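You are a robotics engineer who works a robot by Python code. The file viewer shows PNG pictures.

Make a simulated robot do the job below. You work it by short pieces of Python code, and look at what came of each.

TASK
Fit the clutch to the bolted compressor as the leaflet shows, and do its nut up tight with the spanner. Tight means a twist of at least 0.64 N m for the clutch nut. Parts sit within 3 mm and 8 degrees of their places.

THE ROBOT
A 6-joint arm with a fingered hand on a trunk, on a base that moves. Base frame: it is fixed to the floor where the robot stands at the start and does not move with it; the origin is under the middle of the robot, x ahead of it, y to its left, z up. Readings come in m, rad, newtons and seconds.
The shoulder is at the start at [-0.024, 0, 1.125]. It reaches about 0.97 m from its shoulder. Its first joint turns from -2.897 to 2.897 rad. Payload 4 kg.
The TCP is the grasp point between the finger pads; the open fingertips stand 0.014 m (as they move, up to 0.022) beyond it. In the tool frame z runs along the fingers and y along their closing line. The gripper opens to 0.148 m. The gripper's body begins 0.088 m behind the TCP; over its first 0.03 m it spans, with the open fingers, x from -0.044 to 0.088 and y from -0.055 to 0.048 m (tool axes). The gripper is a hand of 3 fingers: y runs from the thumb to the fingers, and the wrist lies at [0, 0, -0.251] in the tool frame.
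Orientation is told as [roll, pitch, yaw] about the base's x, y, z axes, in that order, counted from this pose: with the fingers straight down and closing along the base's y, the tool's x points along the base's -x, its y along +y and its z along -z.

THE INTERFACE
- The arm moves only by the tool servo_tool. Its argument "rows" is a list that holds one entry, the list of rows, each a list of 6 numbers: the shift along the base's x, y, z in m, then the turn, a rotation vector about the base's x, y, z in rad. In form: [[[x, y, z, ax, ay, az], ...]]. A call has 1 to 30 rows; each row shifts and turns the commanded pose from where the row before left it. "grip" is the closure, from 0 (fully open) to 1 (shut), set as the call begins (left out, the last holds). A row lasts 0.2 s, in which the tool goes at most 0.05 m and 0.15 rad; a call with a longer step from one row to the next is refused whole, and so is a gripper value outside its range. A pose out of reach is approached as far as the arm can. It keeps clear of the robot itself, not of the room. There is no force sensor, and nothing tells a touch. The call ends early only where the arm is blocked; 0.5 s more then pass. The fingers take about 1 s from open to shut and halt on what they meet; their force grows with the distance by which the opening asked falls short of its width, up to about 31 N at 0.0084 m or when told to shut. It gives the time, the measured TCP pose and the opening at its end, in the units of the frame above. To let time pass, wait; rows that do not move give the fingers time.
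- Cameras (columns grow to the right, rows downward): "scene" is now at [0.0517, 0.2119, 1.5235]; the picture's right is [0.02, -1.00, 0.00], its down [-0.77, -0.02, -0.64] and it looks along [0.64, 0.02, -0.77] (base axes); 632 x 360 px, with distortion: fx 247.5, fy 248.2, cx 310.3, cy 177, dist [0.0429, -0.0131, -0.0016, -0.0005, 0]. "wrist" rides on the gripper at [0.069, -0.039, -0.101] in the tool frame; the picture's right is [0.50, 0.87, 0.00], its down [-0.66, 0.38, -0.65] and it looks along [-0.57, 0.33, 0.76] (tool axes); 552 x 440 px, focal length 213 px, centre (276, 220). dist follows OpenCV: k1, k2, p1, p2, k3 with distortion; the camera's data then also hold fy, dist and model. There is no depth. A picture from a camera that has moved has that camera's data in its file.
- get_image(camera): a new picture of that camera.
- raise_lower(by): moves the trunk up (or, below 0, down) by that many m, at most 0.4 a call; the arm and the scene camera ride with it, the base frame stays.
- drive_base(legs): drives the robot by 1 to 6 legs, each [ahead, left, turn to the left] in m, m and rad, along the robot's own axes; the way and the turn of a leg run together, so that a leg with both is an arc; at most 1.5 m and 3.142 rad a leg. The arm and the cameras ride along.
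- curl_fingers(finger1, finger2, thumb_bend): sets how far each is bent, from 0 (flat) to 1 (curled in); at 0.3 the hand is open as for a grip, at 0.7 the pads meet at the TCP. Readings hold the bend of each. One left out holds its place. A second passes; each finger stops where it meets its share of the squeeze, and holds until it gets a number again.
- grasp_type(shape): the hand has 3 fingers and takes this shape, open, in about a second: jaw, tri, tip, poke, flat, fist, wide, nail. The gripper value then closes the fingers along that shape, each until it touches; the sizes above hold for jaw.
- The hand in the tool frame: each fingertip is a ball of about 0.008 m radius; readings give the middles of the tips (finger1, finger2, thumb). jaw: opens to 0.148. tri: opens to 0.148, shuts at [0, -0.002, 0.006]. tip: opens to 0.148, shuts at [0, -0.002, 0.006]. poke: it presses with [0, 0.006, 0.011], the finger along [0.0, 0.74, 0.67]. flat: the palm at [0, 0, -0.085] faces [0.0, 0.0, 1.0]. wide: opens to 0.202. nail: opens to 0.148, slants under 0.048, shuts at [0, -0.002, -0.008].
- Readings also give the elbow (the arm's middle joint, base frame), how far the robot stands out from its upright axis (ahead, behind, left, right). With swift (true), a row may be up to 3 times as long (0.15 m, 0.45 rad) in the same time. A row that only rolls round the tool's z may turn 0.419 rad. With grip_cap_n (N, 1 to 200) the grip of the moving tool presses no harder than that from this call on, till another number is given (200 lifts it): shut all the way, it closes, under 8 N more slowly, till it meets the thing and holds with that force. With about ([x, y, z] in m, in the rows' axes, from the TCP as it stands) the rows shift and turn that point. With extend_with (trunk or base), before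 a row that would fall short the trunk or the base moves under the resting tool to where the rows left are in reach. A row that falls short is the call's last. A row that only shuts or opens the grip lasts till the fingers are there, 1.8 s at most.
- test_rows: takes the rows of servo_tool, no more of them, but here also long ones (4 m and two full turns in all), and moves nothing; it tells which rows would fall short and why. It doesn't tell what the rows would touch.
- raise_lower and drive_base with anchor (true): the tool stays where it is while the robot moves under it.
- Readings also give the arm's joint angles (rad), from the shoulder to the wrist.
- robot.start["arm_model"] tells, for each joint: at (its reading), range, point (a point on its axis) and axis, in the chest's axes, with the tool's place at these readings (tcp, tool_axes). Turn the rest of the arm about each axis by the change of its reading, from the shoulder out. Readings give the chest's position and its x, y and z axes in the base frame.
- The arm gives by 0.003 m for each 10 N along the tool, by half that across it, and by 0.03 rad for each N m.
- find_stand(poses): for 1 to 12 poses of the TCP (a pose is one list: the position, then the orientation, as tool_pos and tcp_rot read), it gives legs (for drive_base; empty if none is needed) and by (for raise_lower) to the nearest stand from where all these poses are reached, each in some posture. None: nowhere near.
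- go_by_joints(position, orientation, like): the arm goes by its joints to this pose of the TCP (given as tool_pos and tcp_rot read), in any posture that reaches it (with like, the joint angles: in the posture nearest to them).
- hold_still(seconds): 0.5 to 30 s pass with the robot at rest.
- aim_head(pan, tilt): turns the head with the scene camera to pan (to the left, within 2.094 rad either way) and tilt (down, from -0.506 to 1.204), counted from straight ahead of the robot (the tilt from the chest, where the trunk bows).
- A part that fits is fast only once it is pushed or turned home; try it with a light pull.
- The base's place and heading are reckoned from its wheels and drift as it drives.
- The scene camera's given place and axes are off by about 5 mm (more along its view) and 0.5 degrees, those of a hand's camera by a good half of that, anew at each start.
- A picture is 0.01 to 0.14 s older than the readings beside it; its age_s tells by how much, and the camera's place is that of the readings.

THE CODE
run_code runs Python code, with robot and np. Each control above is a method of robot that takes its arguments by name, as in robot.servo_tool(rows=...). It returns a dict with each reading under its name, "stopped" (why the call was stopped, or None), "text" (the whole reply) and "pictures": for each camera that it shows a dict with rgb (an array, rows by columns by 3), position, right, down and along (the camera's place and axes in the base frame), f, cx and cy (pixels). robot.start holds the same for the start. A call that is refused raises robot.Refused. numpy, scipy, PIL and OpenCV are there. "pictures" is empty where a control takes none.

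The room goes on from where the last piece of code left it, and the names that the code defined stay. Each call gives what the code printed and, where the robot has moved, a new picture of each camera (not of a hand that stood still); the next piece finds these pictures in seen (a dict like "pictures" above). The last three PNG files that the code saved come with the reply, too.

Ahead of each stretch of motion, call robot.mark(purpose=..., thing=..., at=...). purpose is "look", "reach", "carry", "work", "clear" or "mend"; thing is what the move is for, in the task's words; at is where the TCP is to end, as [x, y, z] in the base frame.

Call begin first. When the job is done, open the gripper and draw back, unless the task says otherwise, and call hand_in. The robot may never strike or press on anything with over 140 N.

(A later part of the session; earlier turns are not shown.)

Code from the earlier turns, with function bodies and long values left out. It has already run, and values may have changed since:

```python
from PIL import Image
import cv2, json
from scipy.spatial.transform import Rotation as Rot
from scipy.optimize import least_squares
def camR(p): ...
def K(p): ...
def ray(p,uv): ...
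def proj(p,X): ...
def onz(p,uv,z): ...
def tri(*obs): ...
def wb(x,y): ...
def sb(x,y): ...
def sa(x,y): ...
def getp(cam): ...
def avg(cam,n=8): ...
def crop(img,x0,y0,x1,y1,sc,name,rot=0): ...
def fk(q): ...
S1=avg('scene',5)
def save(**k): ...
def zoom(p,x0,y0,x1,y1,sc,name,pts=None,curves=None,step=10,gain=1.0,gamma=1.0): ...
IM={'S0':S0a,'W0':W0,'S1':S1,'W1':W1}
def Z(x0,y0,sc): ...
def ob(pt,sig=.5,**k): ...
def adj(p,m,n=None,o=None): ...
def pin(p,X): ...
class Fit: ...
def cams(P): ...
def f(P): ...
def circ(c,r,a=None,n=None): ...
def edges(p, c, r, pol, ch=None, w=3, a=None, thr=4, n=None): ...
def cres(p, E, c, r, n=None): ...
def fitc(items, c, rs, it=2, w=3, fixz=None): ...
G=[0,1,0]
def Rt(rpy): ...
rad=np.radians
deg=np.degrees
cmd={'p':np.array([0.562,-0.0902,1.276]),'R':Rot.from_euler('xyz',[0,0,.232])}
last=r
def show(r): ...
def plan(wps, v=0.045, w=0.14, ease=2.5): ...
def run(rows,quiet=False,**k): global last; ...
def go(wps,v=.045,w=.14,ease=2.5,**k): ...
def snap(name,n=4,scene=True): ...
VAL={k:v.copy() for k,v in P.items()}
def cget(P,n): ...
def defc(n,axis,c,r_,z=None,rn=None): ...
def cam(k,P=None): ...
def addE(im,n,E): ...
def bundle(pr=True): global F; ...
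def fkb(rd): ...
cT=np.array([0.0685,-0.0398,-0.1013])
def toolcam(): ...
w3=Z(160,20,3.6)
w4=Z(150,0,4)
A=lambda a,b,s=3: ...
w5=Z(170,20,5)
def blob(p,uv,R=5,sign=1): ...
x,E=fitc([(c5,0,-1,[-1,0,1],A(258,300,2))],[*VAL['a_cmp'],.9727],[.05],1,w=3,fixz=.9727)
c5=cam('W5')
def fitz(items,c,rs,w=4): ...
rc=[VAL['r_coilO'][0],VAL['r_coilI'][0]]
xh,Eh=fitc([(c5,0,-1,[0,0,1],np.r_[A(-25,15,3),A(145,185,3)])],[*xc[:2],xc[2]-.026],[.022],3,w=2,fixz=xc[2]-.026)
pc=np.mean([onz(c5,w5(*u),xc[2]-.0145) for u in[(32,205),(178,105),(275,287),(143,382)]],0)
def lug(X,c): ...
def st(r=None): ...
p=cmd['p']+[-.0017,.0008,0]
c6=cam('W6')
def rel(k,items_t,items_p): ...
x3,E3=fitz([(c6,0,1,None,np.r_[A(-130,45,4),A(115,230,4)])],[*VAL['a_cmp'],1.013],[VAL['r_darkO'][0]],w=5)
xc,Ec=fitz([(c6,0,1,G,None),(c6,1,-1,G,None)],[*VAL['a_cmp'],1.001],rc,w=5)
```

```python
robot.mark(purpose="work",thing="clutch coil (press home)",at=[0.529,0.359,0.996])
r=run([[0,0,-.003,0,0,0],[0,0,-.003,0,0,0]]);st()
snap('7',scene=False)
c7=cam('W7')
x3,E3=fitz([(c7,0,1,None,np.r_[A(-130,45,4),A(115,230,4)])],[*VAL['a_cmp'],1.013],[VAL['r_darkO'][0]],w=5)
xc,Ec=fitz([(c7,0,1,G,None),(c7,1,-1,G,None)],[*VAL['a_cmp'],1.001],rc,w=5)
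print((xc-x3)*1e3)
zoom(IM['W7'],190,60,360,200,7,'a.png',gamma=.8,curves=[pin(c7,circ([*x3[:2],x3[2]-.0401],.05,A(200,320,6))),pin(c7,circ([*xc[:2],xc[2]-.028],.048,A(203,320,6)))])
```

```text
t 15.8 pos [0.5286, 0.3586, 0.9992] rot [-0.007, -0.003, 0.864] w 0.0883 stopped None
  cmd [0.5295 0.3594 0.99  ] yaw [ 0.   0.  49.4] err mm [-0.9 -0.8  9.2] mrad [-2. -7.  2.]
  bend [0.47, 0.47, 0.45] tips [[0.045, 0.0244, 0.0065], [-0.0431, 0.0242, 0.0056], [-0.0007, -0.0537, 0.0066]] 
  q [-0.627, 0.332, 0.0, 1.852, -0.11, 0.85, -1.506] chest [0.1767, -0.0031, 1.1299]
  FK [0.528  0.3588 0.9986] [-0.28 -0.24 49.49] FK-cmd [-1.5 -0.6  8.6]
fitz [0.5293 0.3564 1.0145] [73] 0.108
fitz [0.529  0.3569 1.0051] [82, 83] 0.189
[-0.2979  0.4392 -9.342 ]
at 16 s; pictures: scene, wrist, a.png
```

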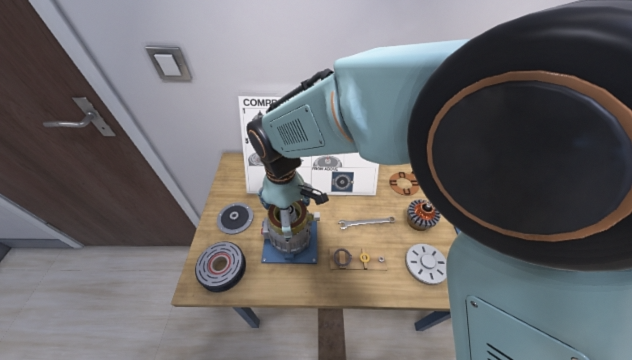

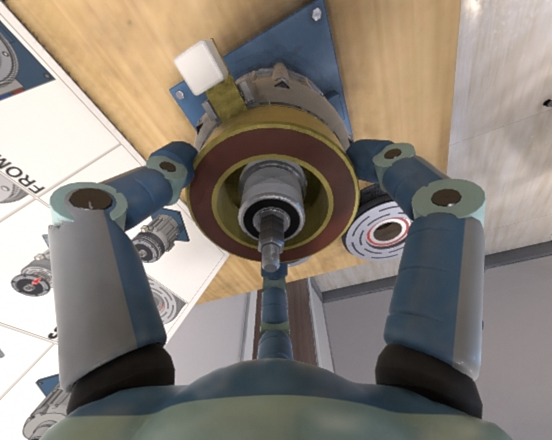

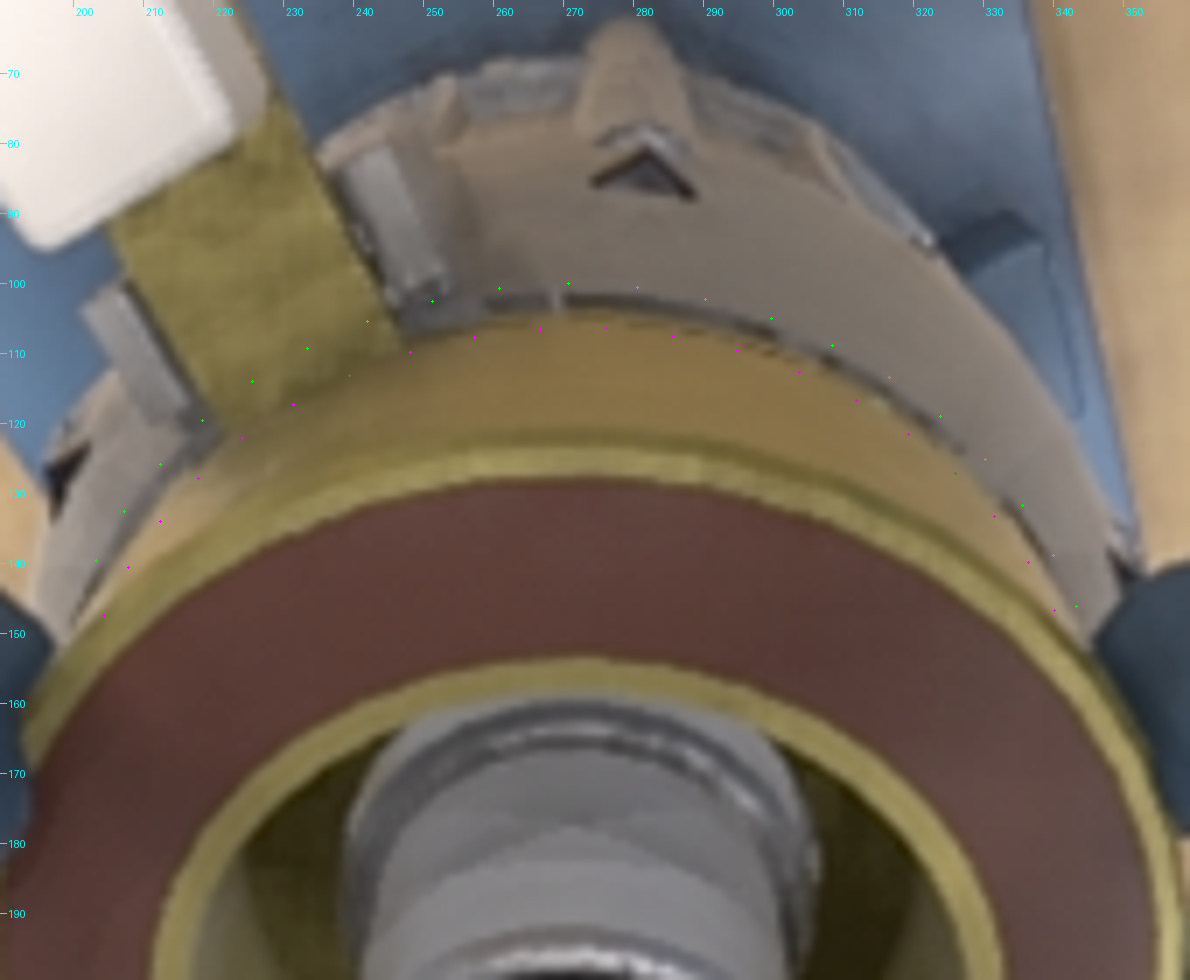

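```python
cs1=cam('S1');cs0=cam('S0');print(VAL['pul'],VAL['hub'])
RG=[1,-.5,-.5]
p0=VAL['pul']
x,E=fitc([(cs1,0,-1,RG,None),(cs0,0,-1,RG,None),(c7,0,-1,RG,None),(cs1,1,1,RG,None),(cs0,1,1,RG,None),(c7,1,1,RG,None),(cs1,2,-1,None,A(170,330))],p0,[.028,.023,.056],3,w=1.5)
pul=x
zoom(IM['W7'],330,170,430,275,9,'a.png',curves=[E[2],E[5],pin(c7,circ(x[:3],x[5])),pin(c7,circ([*x[:2],.863],x[5]+.002))])
zoom(S1,185,232,255,300,13,'b.png',curves=[E[0],E[3],E[6],pin(cs1,circ([*x[:2],.863],x[5]+.002))])
```

```text
[0.4019 0.5036 0.8948] [0.5463 0.5373 0.8807]
fit [0.4014 0.503  0.8957 0.0285 0.0212 0.0538] n [90, 90, 60, 90, 90, 66, 54] med 0.195
at 16 s; pictures: a.png, b.png
```

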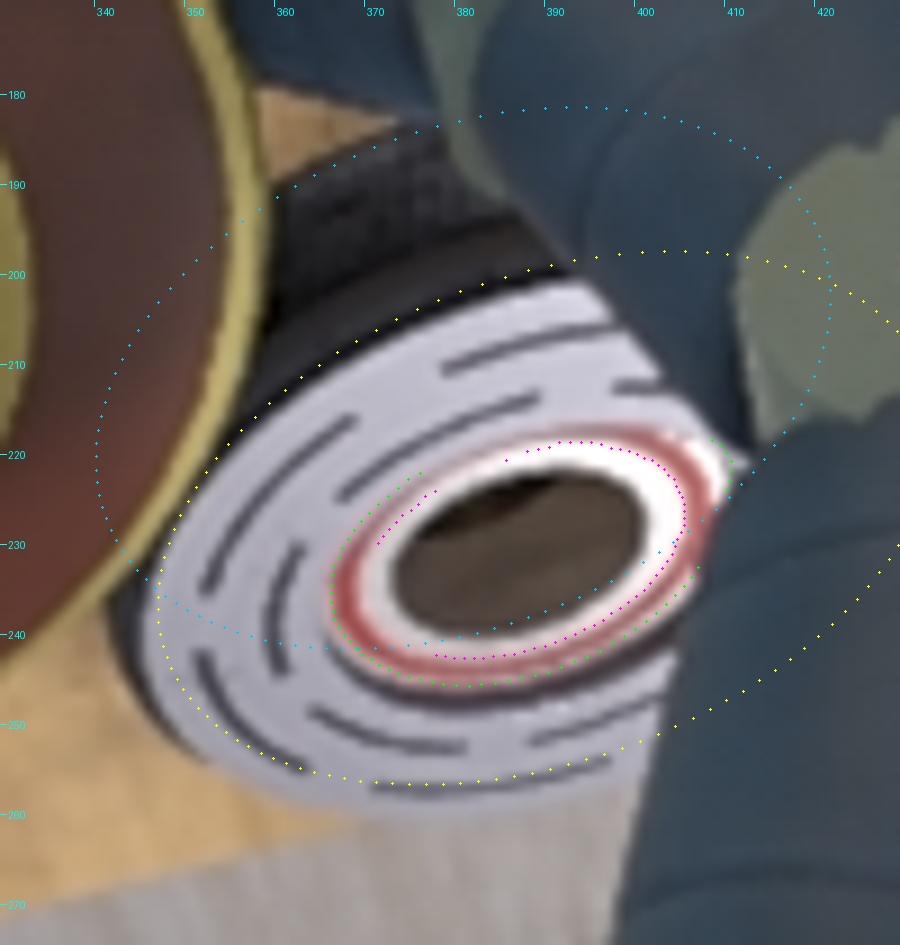

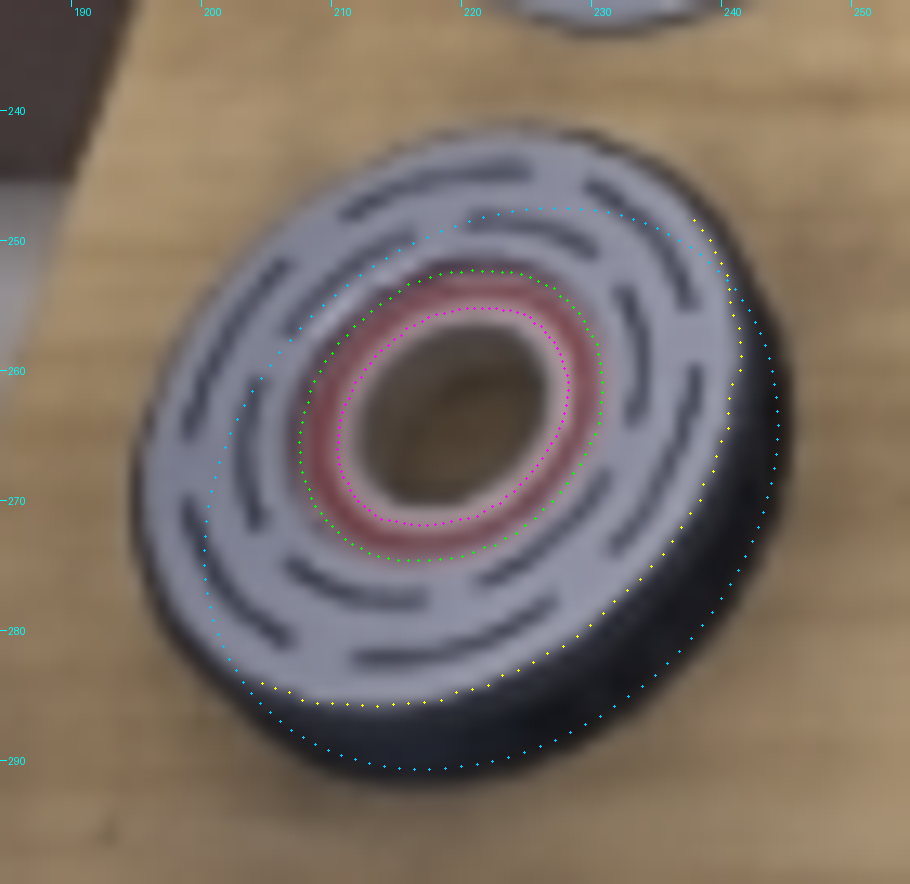

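```python
robot.mark(purpose="clear",thing="clutch coil",at=[0.529,0.359,1.07])
rows0=[[0,0,.004,0,0,0],[0,0,.004,0,0,0],[0,0,.002,0,0,0]]
r=run(rows0,grip=0.06,quiet=True)
robot.mark(purpose="reach",thing="pulley",at=[0.402,0.504,0.888])
r=go([([0.528,0.360,1.05],None),([0.505,0.387,1.08],None),([0.44,0.46,1.065],None),([0.405,0.50,1.0],None),([0.4018,0.5035,0.955],None)],v=.04,ease=2);st()
snap('8')
```

```text
t 19.3 pos [0.4007, 0.5027, 0.9528] rot [-0.001, -0.001, 0.868] w 0.1404 stopped None
  cmd [0.4018 0.5035 0.955 ] yaw [ 0.   0.  49.4] err mm [-1.1 -0.8 -2.2] mrad [ 0. -1.  6.]
  bend [0.32, 0.32, 0.32] tips [[0.0672, 0.0388, 0.0055], [-0.0667, 0.0392, 0.0059], [-0.0002, -0.078, 0.0062]] 
  q [-0.988, 0.555, 0.0, 1.672, -0.15, 0.846, -1.121] chest [0.1777, -0.0011, 1.1293]
  FK [0.4    0.5037 0.9527] [-0.07 -0.08 49.69] FK-cmd [-1.8  0.2 -2.3]
at 19 s; pictures: scene, wrist
```

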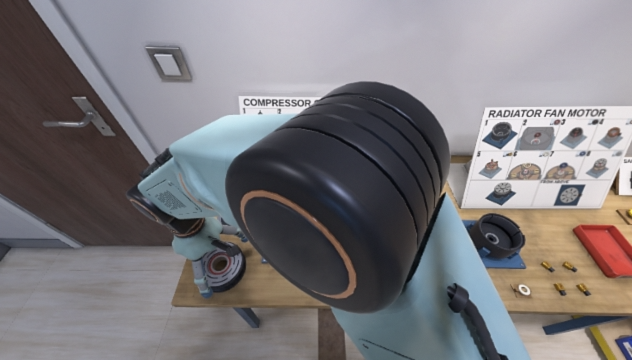

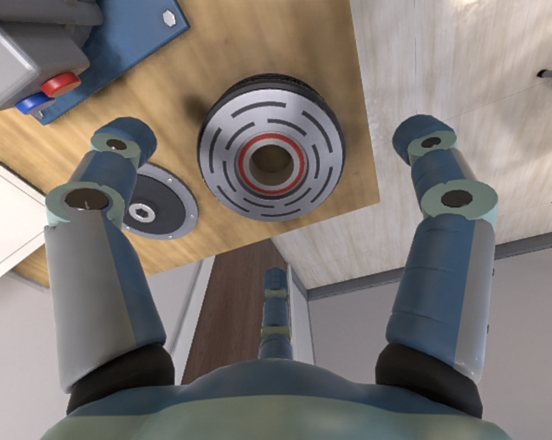

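```python
c8=cam('W8')
x,E=fitc([(c8,0,-1,RG,None),(c8,1,1,RG,None),(c8,2,1,None,None)],pul[:3],[.027,.0225,.0178],3,w=3,fixz=.896)
x2,E2=fitc([(c8,0,-1,None,A(190,330))],[*x[:2],.900],[.0535],3,w=3,fixz=.900)
zoom(IM['W8'],185,60,360,235,6,'a.png',curves=E+E2+[pin(c8,circ([*x[:2],.863],.058))],gamma=.7)
zoom(IM['W8'],115,155,210,250,9,'b.png',gamma=.8)
```

```text
fit [0.4021 0.5055 0.896  0.0265 0.0229 0.0182] n [90, 90, 90] med 0.097
fit [0.4022 0.5063 0.9    0.0558] n [47] med 0.095
at 19 s; pictures: a.png, b.png
```

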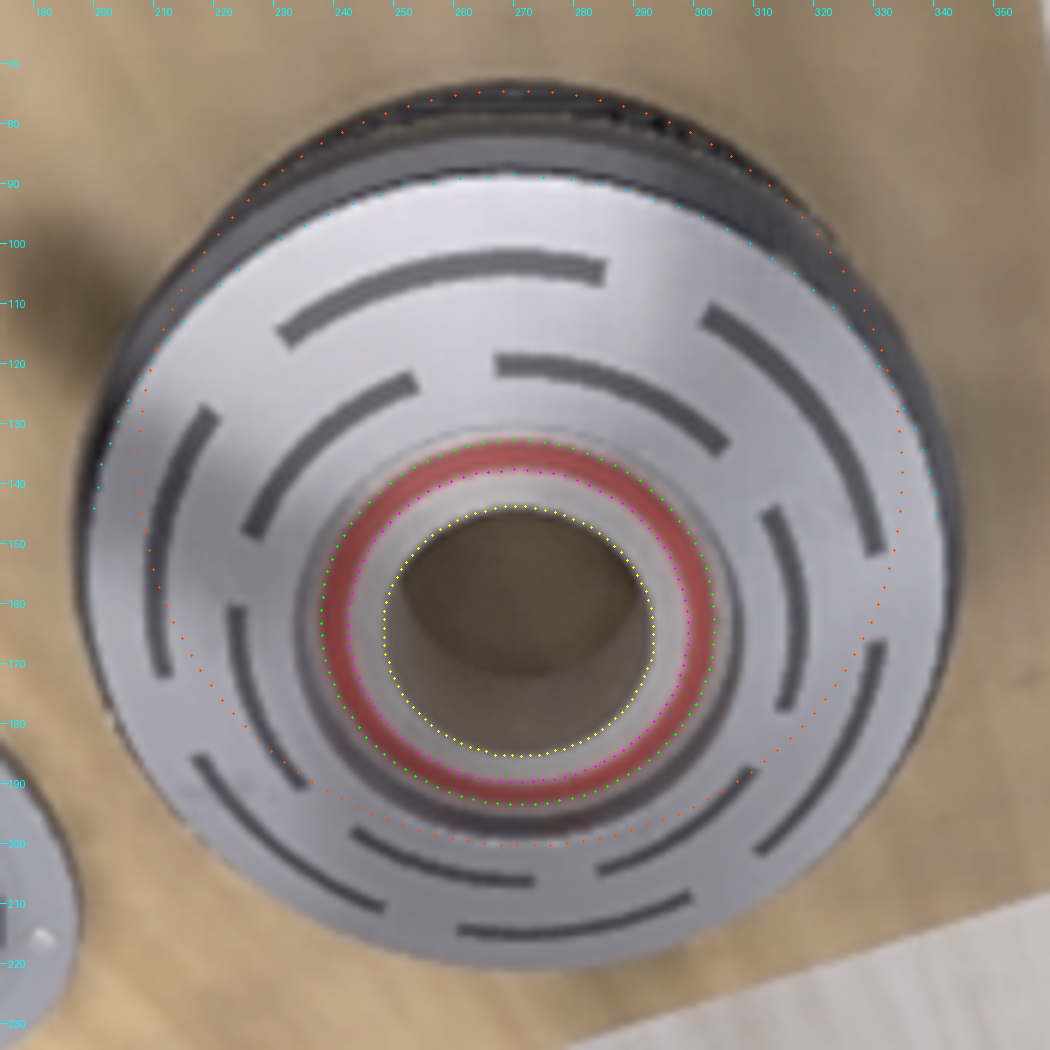

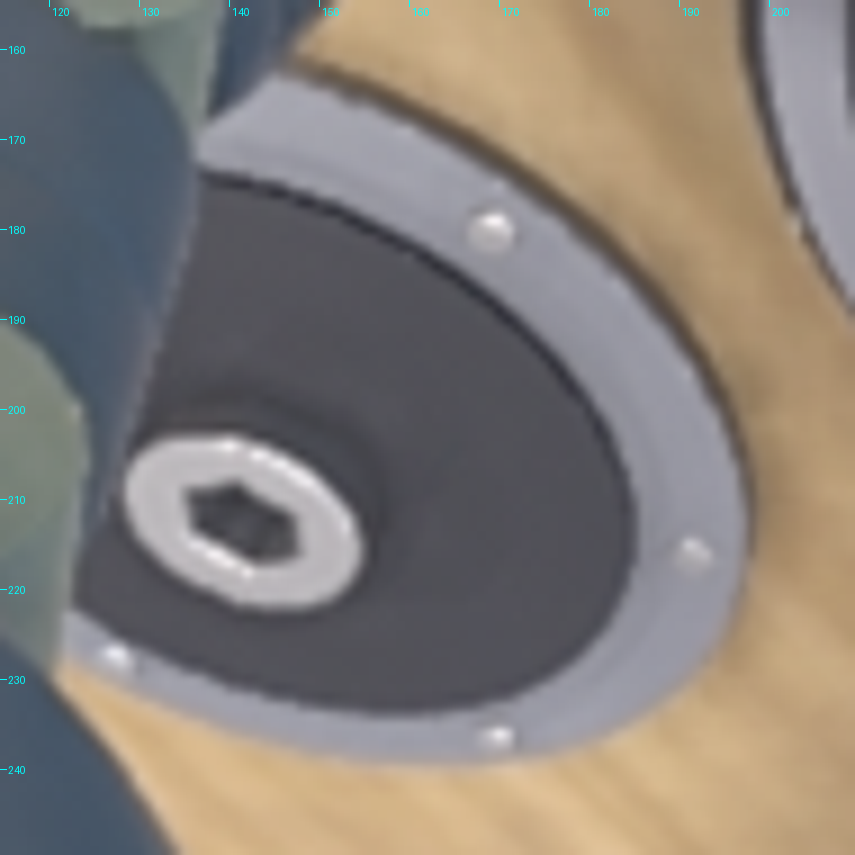

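```python
print(IM['W8']['position']-Rt(last['tcp_rot'])@cT)
p=cmd['p']+[.0015,.002,0]
r=go([([p[0],p[1],.93],None),([p[0],p[1],.889],None)],v=.025,ease=1.5,quiet=True);st()
r=run([[0]*6],grip=0.5);st()
snap('9',scene=False)
c9=cam('W9')
x9,E=fitc([(c9,0,-1,RG,None),(c9,1,1,RG,None),(c9,2,1,None,None)],x[:3],[.0265,.0229,.0182],3,w=4,fixz=.896)
zoom(IM['W9'],130,80,420,310,4,'a.png',curves=E,gamma=.7)
```

```text
[0.4    0.5031 0.9538]
  FK [0.4017 0.5051 0.8874] [-0.01 -0.1  49.59] FK-cmd [-1.6 -0.4 -1.6]
t 22.0 pos [0.4018, 0.5051, 0.8865] rot [-0.001, -0.001, 0.868] w 0.1106 stopped None
  cmd [0.4033 0.5055 0.889 ] yaw [ 0.   0.  49.4] err mm [-1.5 -0.4 -2.5] mrad [ 0. -1.  6.]
  bend [0.41, 0.39, 0.41] tips [[0.0542, 0.0296, 0.0064], [-0.0562, 0.0316, 0.0057], [0.0, -0.0668, 0.0071]] 
  q [-0.972, 0.67, 0.0, 1.688, -0.169, 0.717, -1.107] chest [0.1777, -0.001, 1.1293]
  FK [0.4015 0.5044 0.8863] [-0.11  0.05 49.59] FK-cmd [-1.8 -1.1 -2.7]
fit [0.4028 0.5038 0.896  0.0263 0.0227 0.0181] n [90, 90, 90] med 0.099
at 22 s; pictures: scene, wrist, a.png
```

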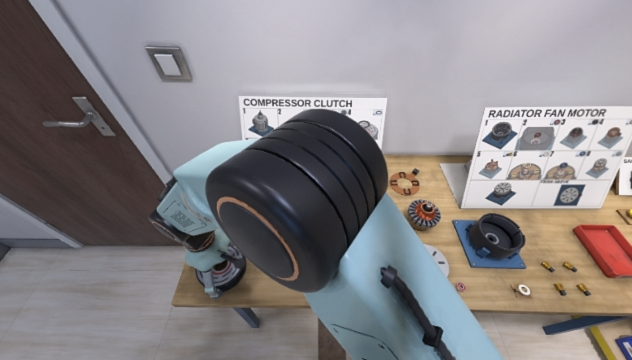

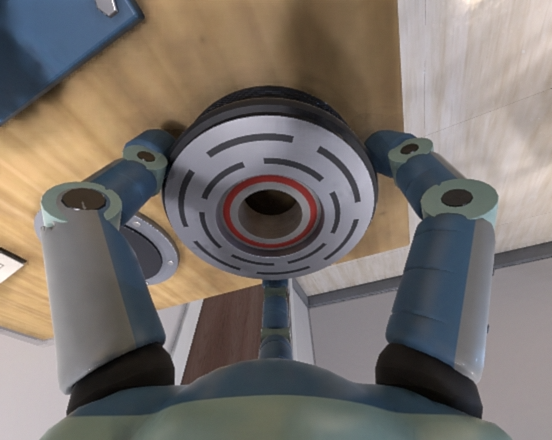

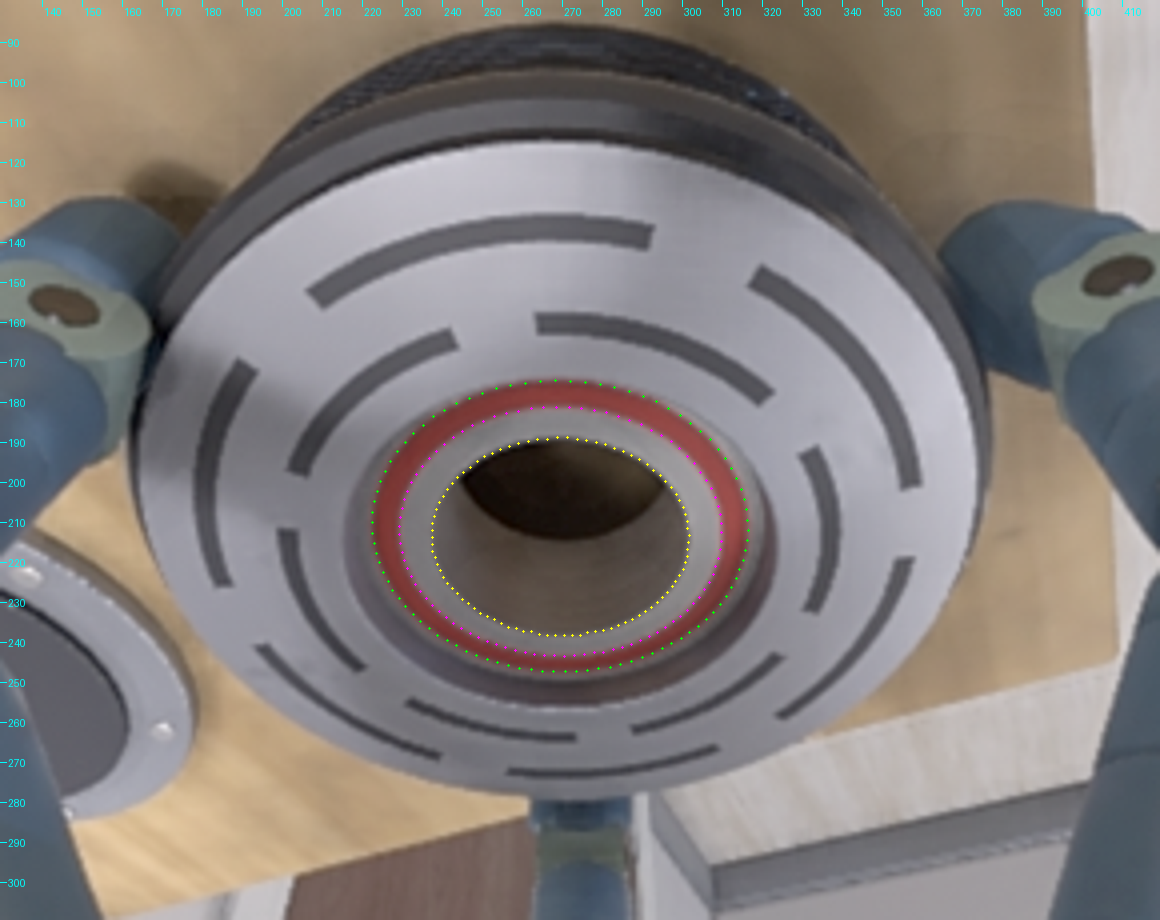

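```python
def fcam(k):
    rd=IM[k]['rd'];p,e=fkb(rd);R=Rt(e);t=toolcam();q=dict(IM[k])
    q['position']=p+R@t['position'];q['right']=R@t['right'];q['down']=R@t['down'];q['along']=R@t['along'];return q
def intool(k,X): p,e=fkb(IM[k]['rd']);return Rt(e).T@(np.array(X)-p)
dk=lambda c:[(c,0,1,None,np.r_[A(-130,45,4),A(115,230,4)])]
for k in('W5','W6','W7'):fitz(dk(fcam(k)),[*VAL['a_cmp'],1.013],[VAL['r_darkO'][0]],w=4)
rp=[.0264,.0228,.0181]
pit=lambda c:[(c,0,-1,RG,None),(c,1,1,RG,None),(c,2,1,None,None)]
x8,_=fitz(pit(fcam('W8')),x[:3],rp);x9,_=fitz(pit(fcam('W9')),x9[:3],rp);print('in tool',intool('W9',x9))
for k,xx in(('W8',x8),('W9',x9)):
    c=fcam(k)
    for z0 in (.868,):
        E=edges(c,[*xx[:2],z0],.0181,1,None,5,A(45,115));o=least_squares(lambda z:cres(c,E,[*xx[:2],z[0]],.0181),[z0],x_scale=1e-3,loss='cauchy',f_scale=.3);print(k,'bore bottom',o.x,len(E),np.median(abs(o.fun)))
    y,E=fitc([(c,0,-1,None,A(190,330))],[*xx[:2],xx[2]+.004],[.0555],3,w=3,fixz=xx[2]+.004)
c=fcam('W6');xx,_=fitz(dk(c),[*VAL['a_cmp'],1.013],[VAL['r_darkO'][0]])
zoom(IM['W6'],225,150,320,275,9,'a.png',gamma=.8,curves=[pin(c,circ(xx-[0,0,.0015],.0177)),pin(c,circ(xx-[0,0,.032],.0177)),pin(c,circ(xx-[0,0,.032],.021)),pin(c,circ(xx+[0,0,.0285],.003)),pin(c,circ(xx+[0,0,.001],.0098))])
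```

```text
fitz [0.5288 0.3568 1.0126] [73] 0.099
fitz [0.5284 0.3564 1.0121] [73] 0.102
fitz [0.5276 0.3567 1.0136] [73] 0.106
fitz [0.4017 0.5055 0.8955] [90, 90, 90] 0.099
fitz [0.4025 0.504  0.8947] [90, 90, 90] 0.099
in tool [-0.0003 -0.001  -0.0085]
W8 bore bottom [0.8729] 16 0.07032073217049994
fit [0.4018 0.5064 0.8995 0.0556] n [47] med 0.096
W9 bore bottom [0.8715] 24 0.10024444563380015
fit [0.4027 0.5052 0.8987 0.0557] n [47] med 0.092
fitz [0.5284 0.3564 1.0121] [73] 0.102
at 22 s; pictures: a.png
```

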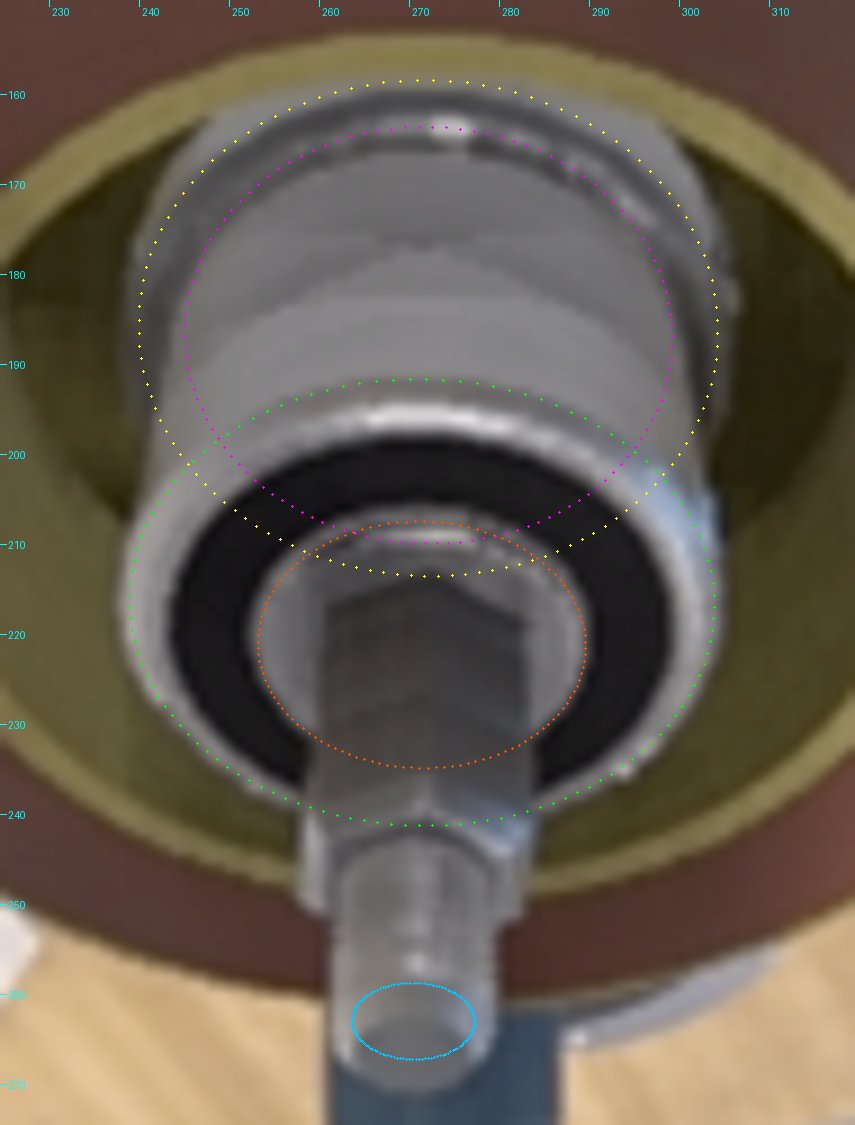

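```python
robot.mark(purpose="carry",thing="pulley",at=[0.528,0.357,1.0])
r=go([([0.404,0.505,0.95],None),([0.415,0.492,1.04],None),([0.46,0.438,1.098],None),([0.515,0.373,1.102],None),([0.528,0.358,1.088],None)],v=.04,ease=2,quiet=True);st()
snap('10',scene=False)
x10,E=fitz(pit(fcam('W10')),[.5286,.3566,st()[2]+.0085],rp,w=5);print(intool('W10',x10))
```

```text
FK [0.5277 0.3577 1.0862] [ 0.02  0.05 49.54] FK-cmd [-0.3 -0.3 -1.8]
  FK [0.5277 0.3577 1.0862] [ 0.02  0.05 49.54] FK-cmd [-0.3 -0.3 -1.8]
fitz [0.5285 0.3576 1.0941] [90, 90, 19] 0.098
[-0.0004 -0.0007 -0.0078]
at 25 s; pictures: scene, wrist
```

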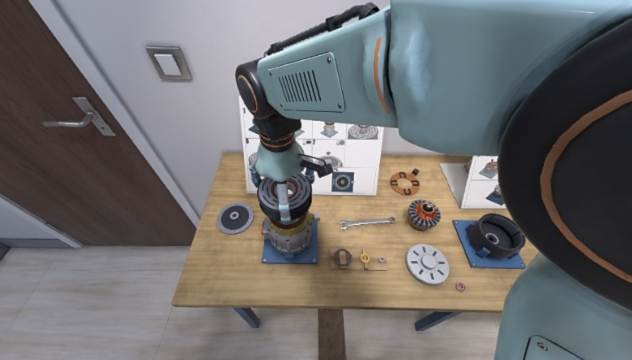

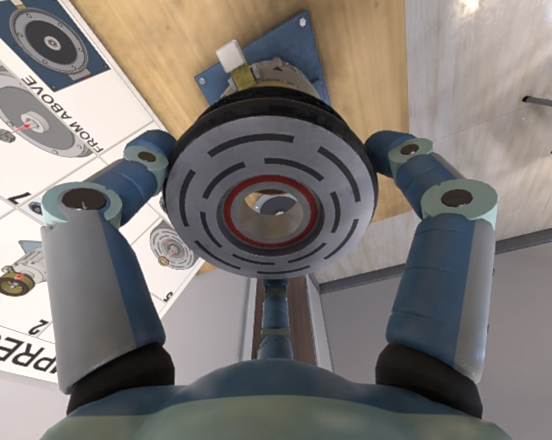

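```python
p=cmd['p']+[0.0001,-.001,0]
r=go([(p+[0,0,-.02],None),(p+[0,0,-.054],None)],v=.018,ease=1.5,quiet=True);st()
snap('11',scene=False);c=fcam('W11')
x11,E=fitz(pit(c)[:2],[.5286,.3566,fkb(last)[0][2]+.008],rp,w=4);print(intool('W11',x11))
tipF=[tri((fcam('W4'),w4(485,735)),(fcam('W5'),w5(531,1078)),(fcam('W6'),Z(225,150,9)(413,1055)))];print(tipF)
zoom(IM['W11'],220,170,320,255,11,'a.png',gamma=.7,curves=E+[pin(c,circ([.5286,.3566,1.0415],.003))])
```

```text
FK [0.527  0.3563 1.0335] [-0.08  0.06 49.64] FK-cmd [-1.1 -0.7 -0.5]
fitz [0.5276 0.3564 1.0414] [90, 90] 0.097
[-0.0004 -0.0005 -0.0079]
[(array([0.5291, 0.3578, 1.0413]), [0.0005, 0.0002, 0.0005])]
at 27 s; pictures: scene, wrist, a.png
```

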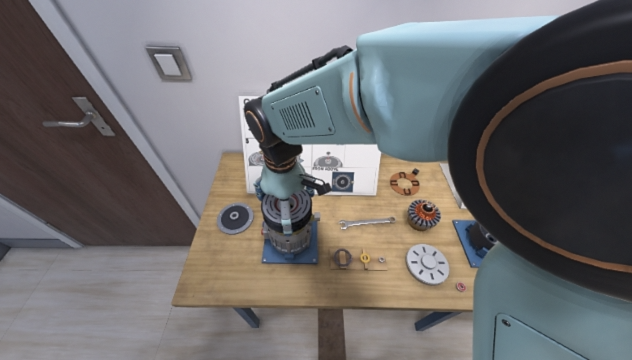

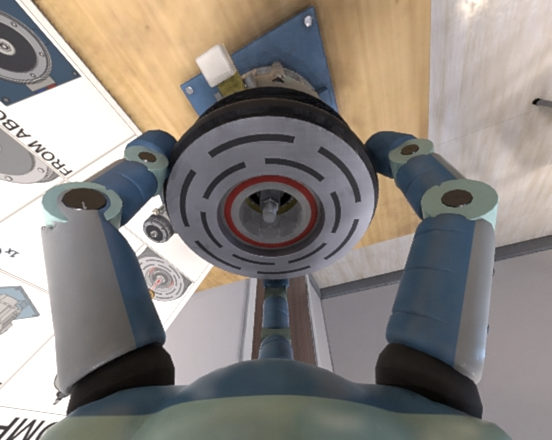

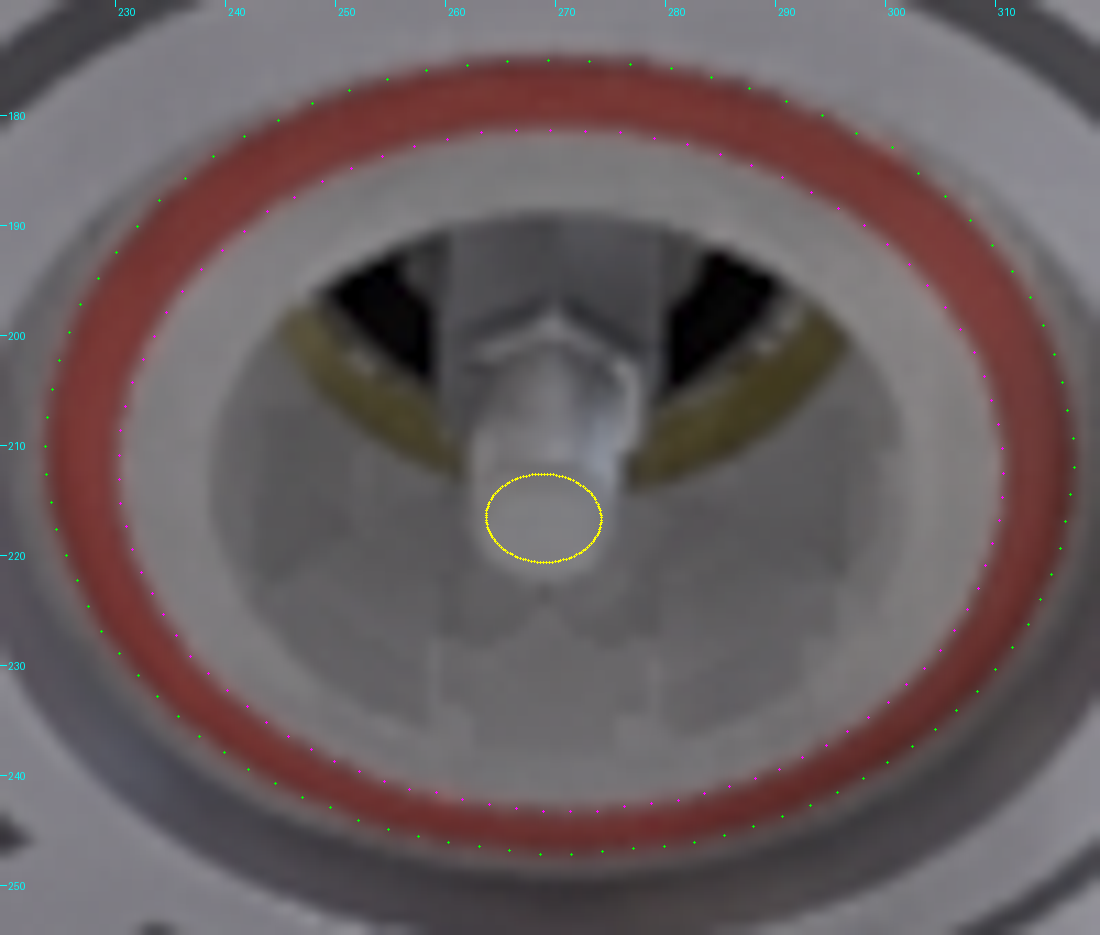

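```python
E=edges(c,[.5286,.3566,1.0123],VAL['r_darkO'][0],1,None,2,np.r_[A(22,55,2),A(105,135,2)])
o=least_squares(lambda x:cres(c,E,[*x,1.0123],VAL['r_darkO'][0]),[.5286,.3566],x_scale=1e-3,loss='cauchy',f_scale=.3);print(o.x,len(E),np.median(abs(o.fun)),(o.x-x11[:2])*1e3)
# tilt of the held pulley from its big face circle
def fitt(c,items,x0,w=3):
    x=np.r_[x0,0,0]
    for i in range(3):
        Es=[edges(c,x[:3]+Rot.from_rotvec([*x[3:],0]).apply([0,0,dz]),r_,pol,ch,w if i==0 else 1.5,a,n=x[3:]) for r_,dz,pol,ch,a in items]
        o=least_squares(lambda x:np.concatenate([cres(c,E,x[:3]+Rot.from_rotvec([*x[3:],0]).apply([0,0,it[1]]),it[0],x[3:]) for it,E in zip(items,Es) if len(E)]),x,x_scale=1e-3,loss='cauchy',f_scale=.3);x=o.x
    print('fitt',x,[len(E) for E in Es],np.median(abs(o.fun)).round(3));return x,Es
its=[(.0264,0,-1,RG,None),(.0228,0,1,RG,None),(.0554,.005,-1,None,A(170,350))]
fitt(fcam('W9'),its,x9);fitt(c,its,x11);
```

```text
[0.5287 0.357 ] 29 0.21892580041582868 [1.1388 0.6182]
fitt [ 0.4026  0.5045  0.8941  0.0071 -0.0018] [90, 90, 60] 0.195
fitt [ 0.5277  0.3569  1.0408  0.0064 -0.0022] [90, 90, 60] 0.196
at 27 s; pictures: none, as the robot has not moved
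```

```python
robot.mark(purpose="work",thing="pulley (slide onto the nose)",at=[0.528,0.357,0.998])
r=run([[.0011,.0005,-.002,0,0,0],[0,0,-.004,0,0,0],[0,0,-.005,0,0,0],[0,0,-.004,0,0,0]],quiet=True);p=st()
if p[2]-cmd['p'][2]<.002:
    r=run([[0,0,-.005,0,0,0]]*4+[[0,0,-.003,0,0,0]],quiet=True);p=st()
show(r)
snap('12',scene=False);c=fcam('W12')
x12,E=fitz(pit(c)[:2],[.5286,.3566,p[2]+.008],rp,w=4);print(intool('W12',x12))
zoom(IM['W12'],200,160,340,290,8,'a.png',gamma=.7)
```

```text
FK [0.5274 0.357  1.0179] [-0.01  0.12 49.68] FK-cmd [-1.8 -0.5 -1.1]
  FK [0.5283 0.3575 1.0017] [-0.06 -0.22 49.55] FK-cmd [-0.9  0.   5.7]
t 29.2 pos [0.528, 0.3564, 1.0022] rot [-0.001, -0.005, 0.867] w 0.1103 stopped None
  cmd [0.5292 0.3575 0.996 ] yaw [ 0.   0.  49.4] err mm [-1.2 -1.1  6.2] mrad [ 3. -4.  5.]
  bend [0.41, 0.39, 0.41] tips [[0.0533, 0.031, 0.0047], [-0.0552, 0.0323, 0.0055], [0.0005, -0.065, 0.0071]] 
  q [-0.621, 0.319, 0.0, 1.857, -0.103, 0.857, -1.518] chest [0.1772, -0.001, 1.1287]
fitz [0.5286 0.3577 1.0103] [82, 81] 0.099
[-0.0003 -0.0001 -0.0086]
at 29 s; pictures: scene, wrist, a.png
```

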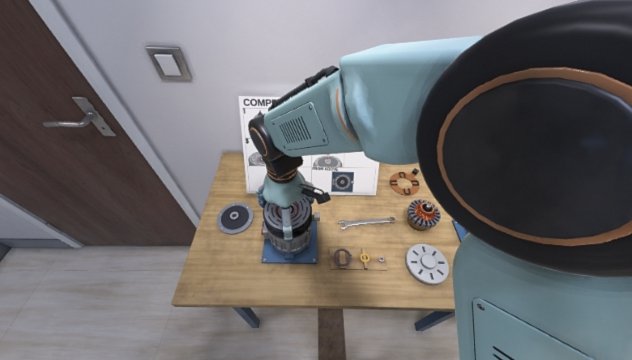

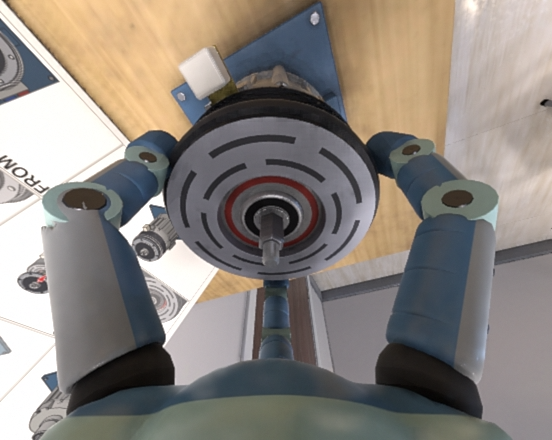

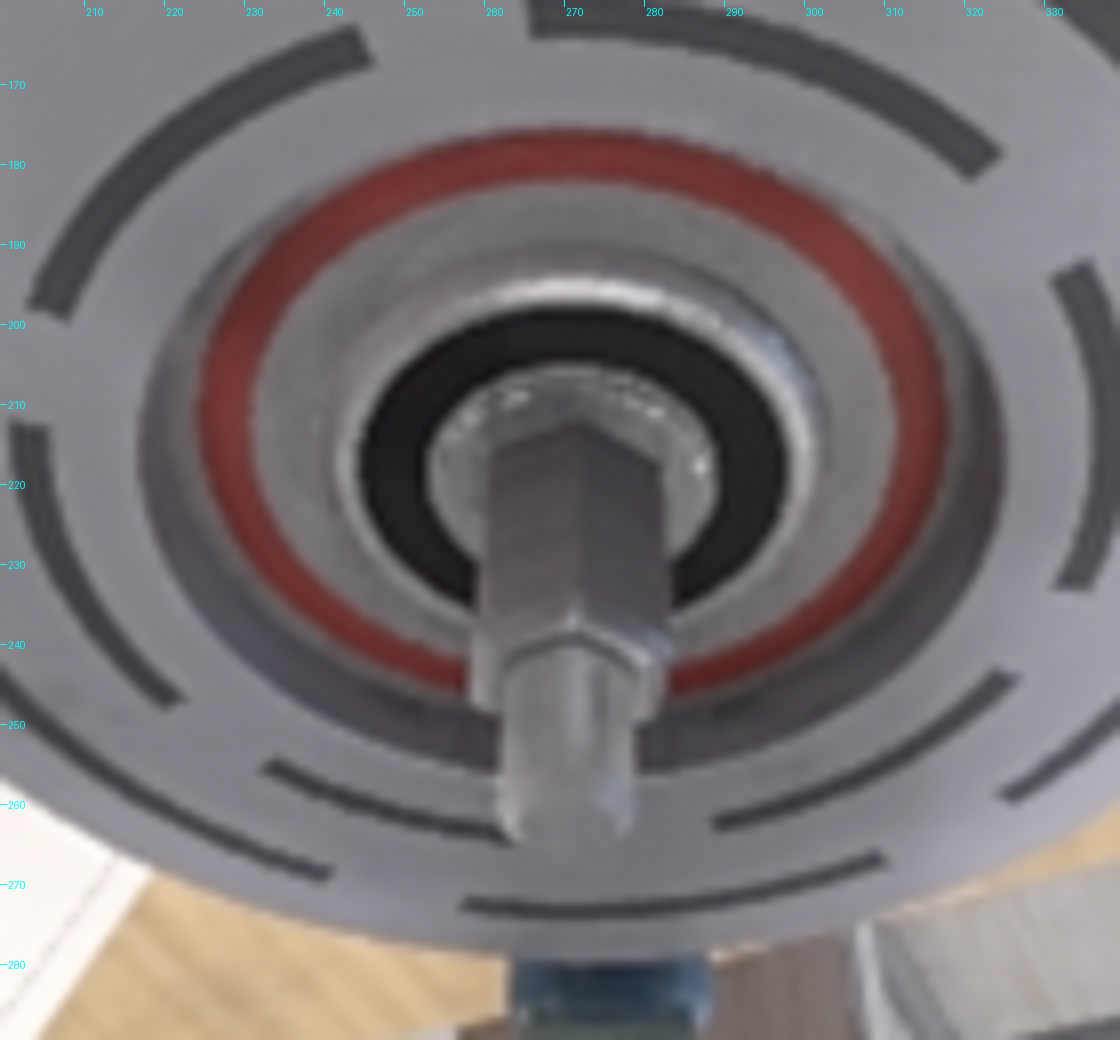

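```python
def relpul(k):
    c=fcam(k);a,_=fitz(dk(c),[.5286,.3566,1.0123],[VAL['r_darkO'][0]],w=3);b,_=fitz(pit(c)[:2],[.5286,.3566,1.009],rp,w=4);print('pulley - nose mm',(b-a)*1e3);return a,b
relpul('W12')
robot.mark(purpose="work",thing="pulley (press home)",at=[0.528,0.357,0.999])
r=run([[0,0,-.0035,0,0,0]]*2);st()
snap('13',scene=False);relpul('W13');
```

```text
fitz [0.5285 0.3579 1.0122] [73] 0.112
fitz [0.5286 0.3577 1.0103] [82, 81] 0.099
pulley - nose mm [ 0.0341 -0.2881 -1.9162]
t 29.8 pos [0.5285, 0.3568, 1.0014] rot [0.0, -0.006, 0.864] w 0.1102 stopped None
  cmd [0.5292 0.3575 0.989 ] yaw [ 0.   0.  49.4] err mm [-0.7 -0.7 12.4] mrad [ 5. -4.  2.]
  bend [0.41, 0.39, 0.41] tips [[0.0533, 0.031, 0.0047], [-0.0552, 0.0323, 0.0055], [0.0005, -0.065, 0.0071]] 
  q [-0.621, 0.321, 0.0, 1.857, -0.103, 0.853, -1.517] chest [0.1772, -0.0028, 1.1299]
  FK [0.5288 0.3565 1.0025] [-0.03 -0.4  49.49] FK-cmd [-0.4 -1.  13.5]
fitz [0.529  0.3569 1.0135] [73] 0.098
fitz [0.529  0.3566 1.0116] [82, 81] 0.099
pulley - nose mm [ 0.013  -0.3305 -1.8427]
at 30 s; pictures: scene, wrist
```

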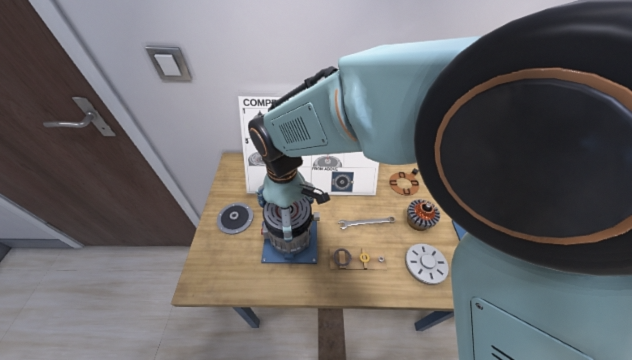

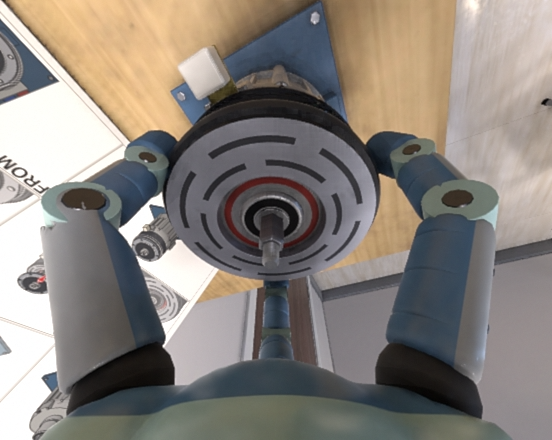

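```python
from scipy.ndimage import gaussian_filter
def ortho(p,c,half,z,res=.0005,yaw=0):
    s=np.arange(-half,half+1e-9,res);V,U=np.meshgrid(s,s,indexing='ij')
    # image up = direction yaw, right = yaw-90
    a=rad(yaw);up=np.array([np.cos(a),np.sin(a)]);rt=np.array([np.sin(a),-np.cos(a)])
    X=np.c_[(np.array(c[:2])+U.reshape(-1,1)*rt-V.reshape(-1,1)*up),np.full(U.size,z)]
    uv=pin(p,X).reshape(*U.shape,2).astype(np.float32)
    return cv2.remap(p.get('rgbf',p['rgb']).astype(np.float32),uv[...,0],uv[...,1],cv2.INTER_CUBIC)
def sweep(pa,pb,c,half,zs):
    out=[]
    for z in zs:
        f=[]
        for p in(pa,pb):
            I=np.log(ortho(p,c,half,z,.0005).mean(2).clip(1));I=gaussian_filter(I,1.5)-gaussian_filter(I,6);f.append((I-I.mean())/I.std())
        out.append((f[0]*f[1]).mean())
    out=np.array(out);return round(zs[out.argmax()],4),out.max().round(2)
zs=np.arange(.852,.874,.0005)
c2,c3=cam('W2'),cam('W3')
for uv in[(130,80),(330,60),(380,70),(400,90),(60,40),(160,290),(380,215)]:
    X=onz(c3,uv,.863);print(uv,X,pin(c2,X),sweep(c2,c3,X,.012,zs))
# leaflet foot line
def lineZ(pa,ua,pb,ub):
    o,v1=ray(pa,ua[0]);_,v2=ray(pa,ua[1]);n=np.cross(v1,v2)
    for u in ub:
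        o2,v=ray(pb,u);print('  line pt',o2+v*(n@(o-o2))/(n@v))
w2=Z(190,10,4)
lineZ(c2,[w2(0,988),w2(750,610)],c3,[w3(215,968),w3(660,778),w3(850,705)])
print(VAL['z_coil'],VAL['zpl'])
im=[ortho(c,[.68,-.40],.05,.8625,.0003) for c in(c2,c3)]
Image.fromarray(np.hstack(im).clip(0,255).astype(np.uint8)).save('a.png')
zoom(IM['W4'],0,190,200,345,6,'b.png')
zoom(IM['W11'],0,215,200,400,6,'c.png')
```

```text
(130, 80) [ 0.6583 -0.3861  0.863 ] [[178.61    57.7709]] (np.float64(0.863), np.float32(0.93))
(330, 60) [ 0.6803 -0.2903  0.863 ] [[313.3005  43.4155]] (np.float64(0.852), np.float32(0.67))
(380, 70) [ 0.6916 -0.2678  0.863 ] [[347.096   50.3218]] (np.float64(0.8615), np.float32(0.83))
(400, 90) [ 0.7034 -0.258   0.863 ] [[361.8741  64.5961]] (np.float64(0.8615), np.float32(0.92))
(60, 40) [ 0.6363 -0.4051  0.863 ] [[136.0426  30.157 ]] (np.float64(0.8655), np.float32(0.4))
(160, 290) [ 0.826  -0.4959  0.863 ] [[181.7216 240.2266]] (np.float64(0.8565), np.float32(0.12))
(380, 215) [ 0.7871 -0.2676  0.863 ] [[356.4126 166.2887]] (np.float64(0.866), np.float32(0.91))
  line pt [ 0.8309 -0.4249  0.8712]
  line pt [ 0.8032 -0.2968  0.8611]
  line pt [ 0.7905 -0.2565  0.8635]
[0.8923] [0.8698]
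at 30 s; pictures: a.png, b.png, c.png
```

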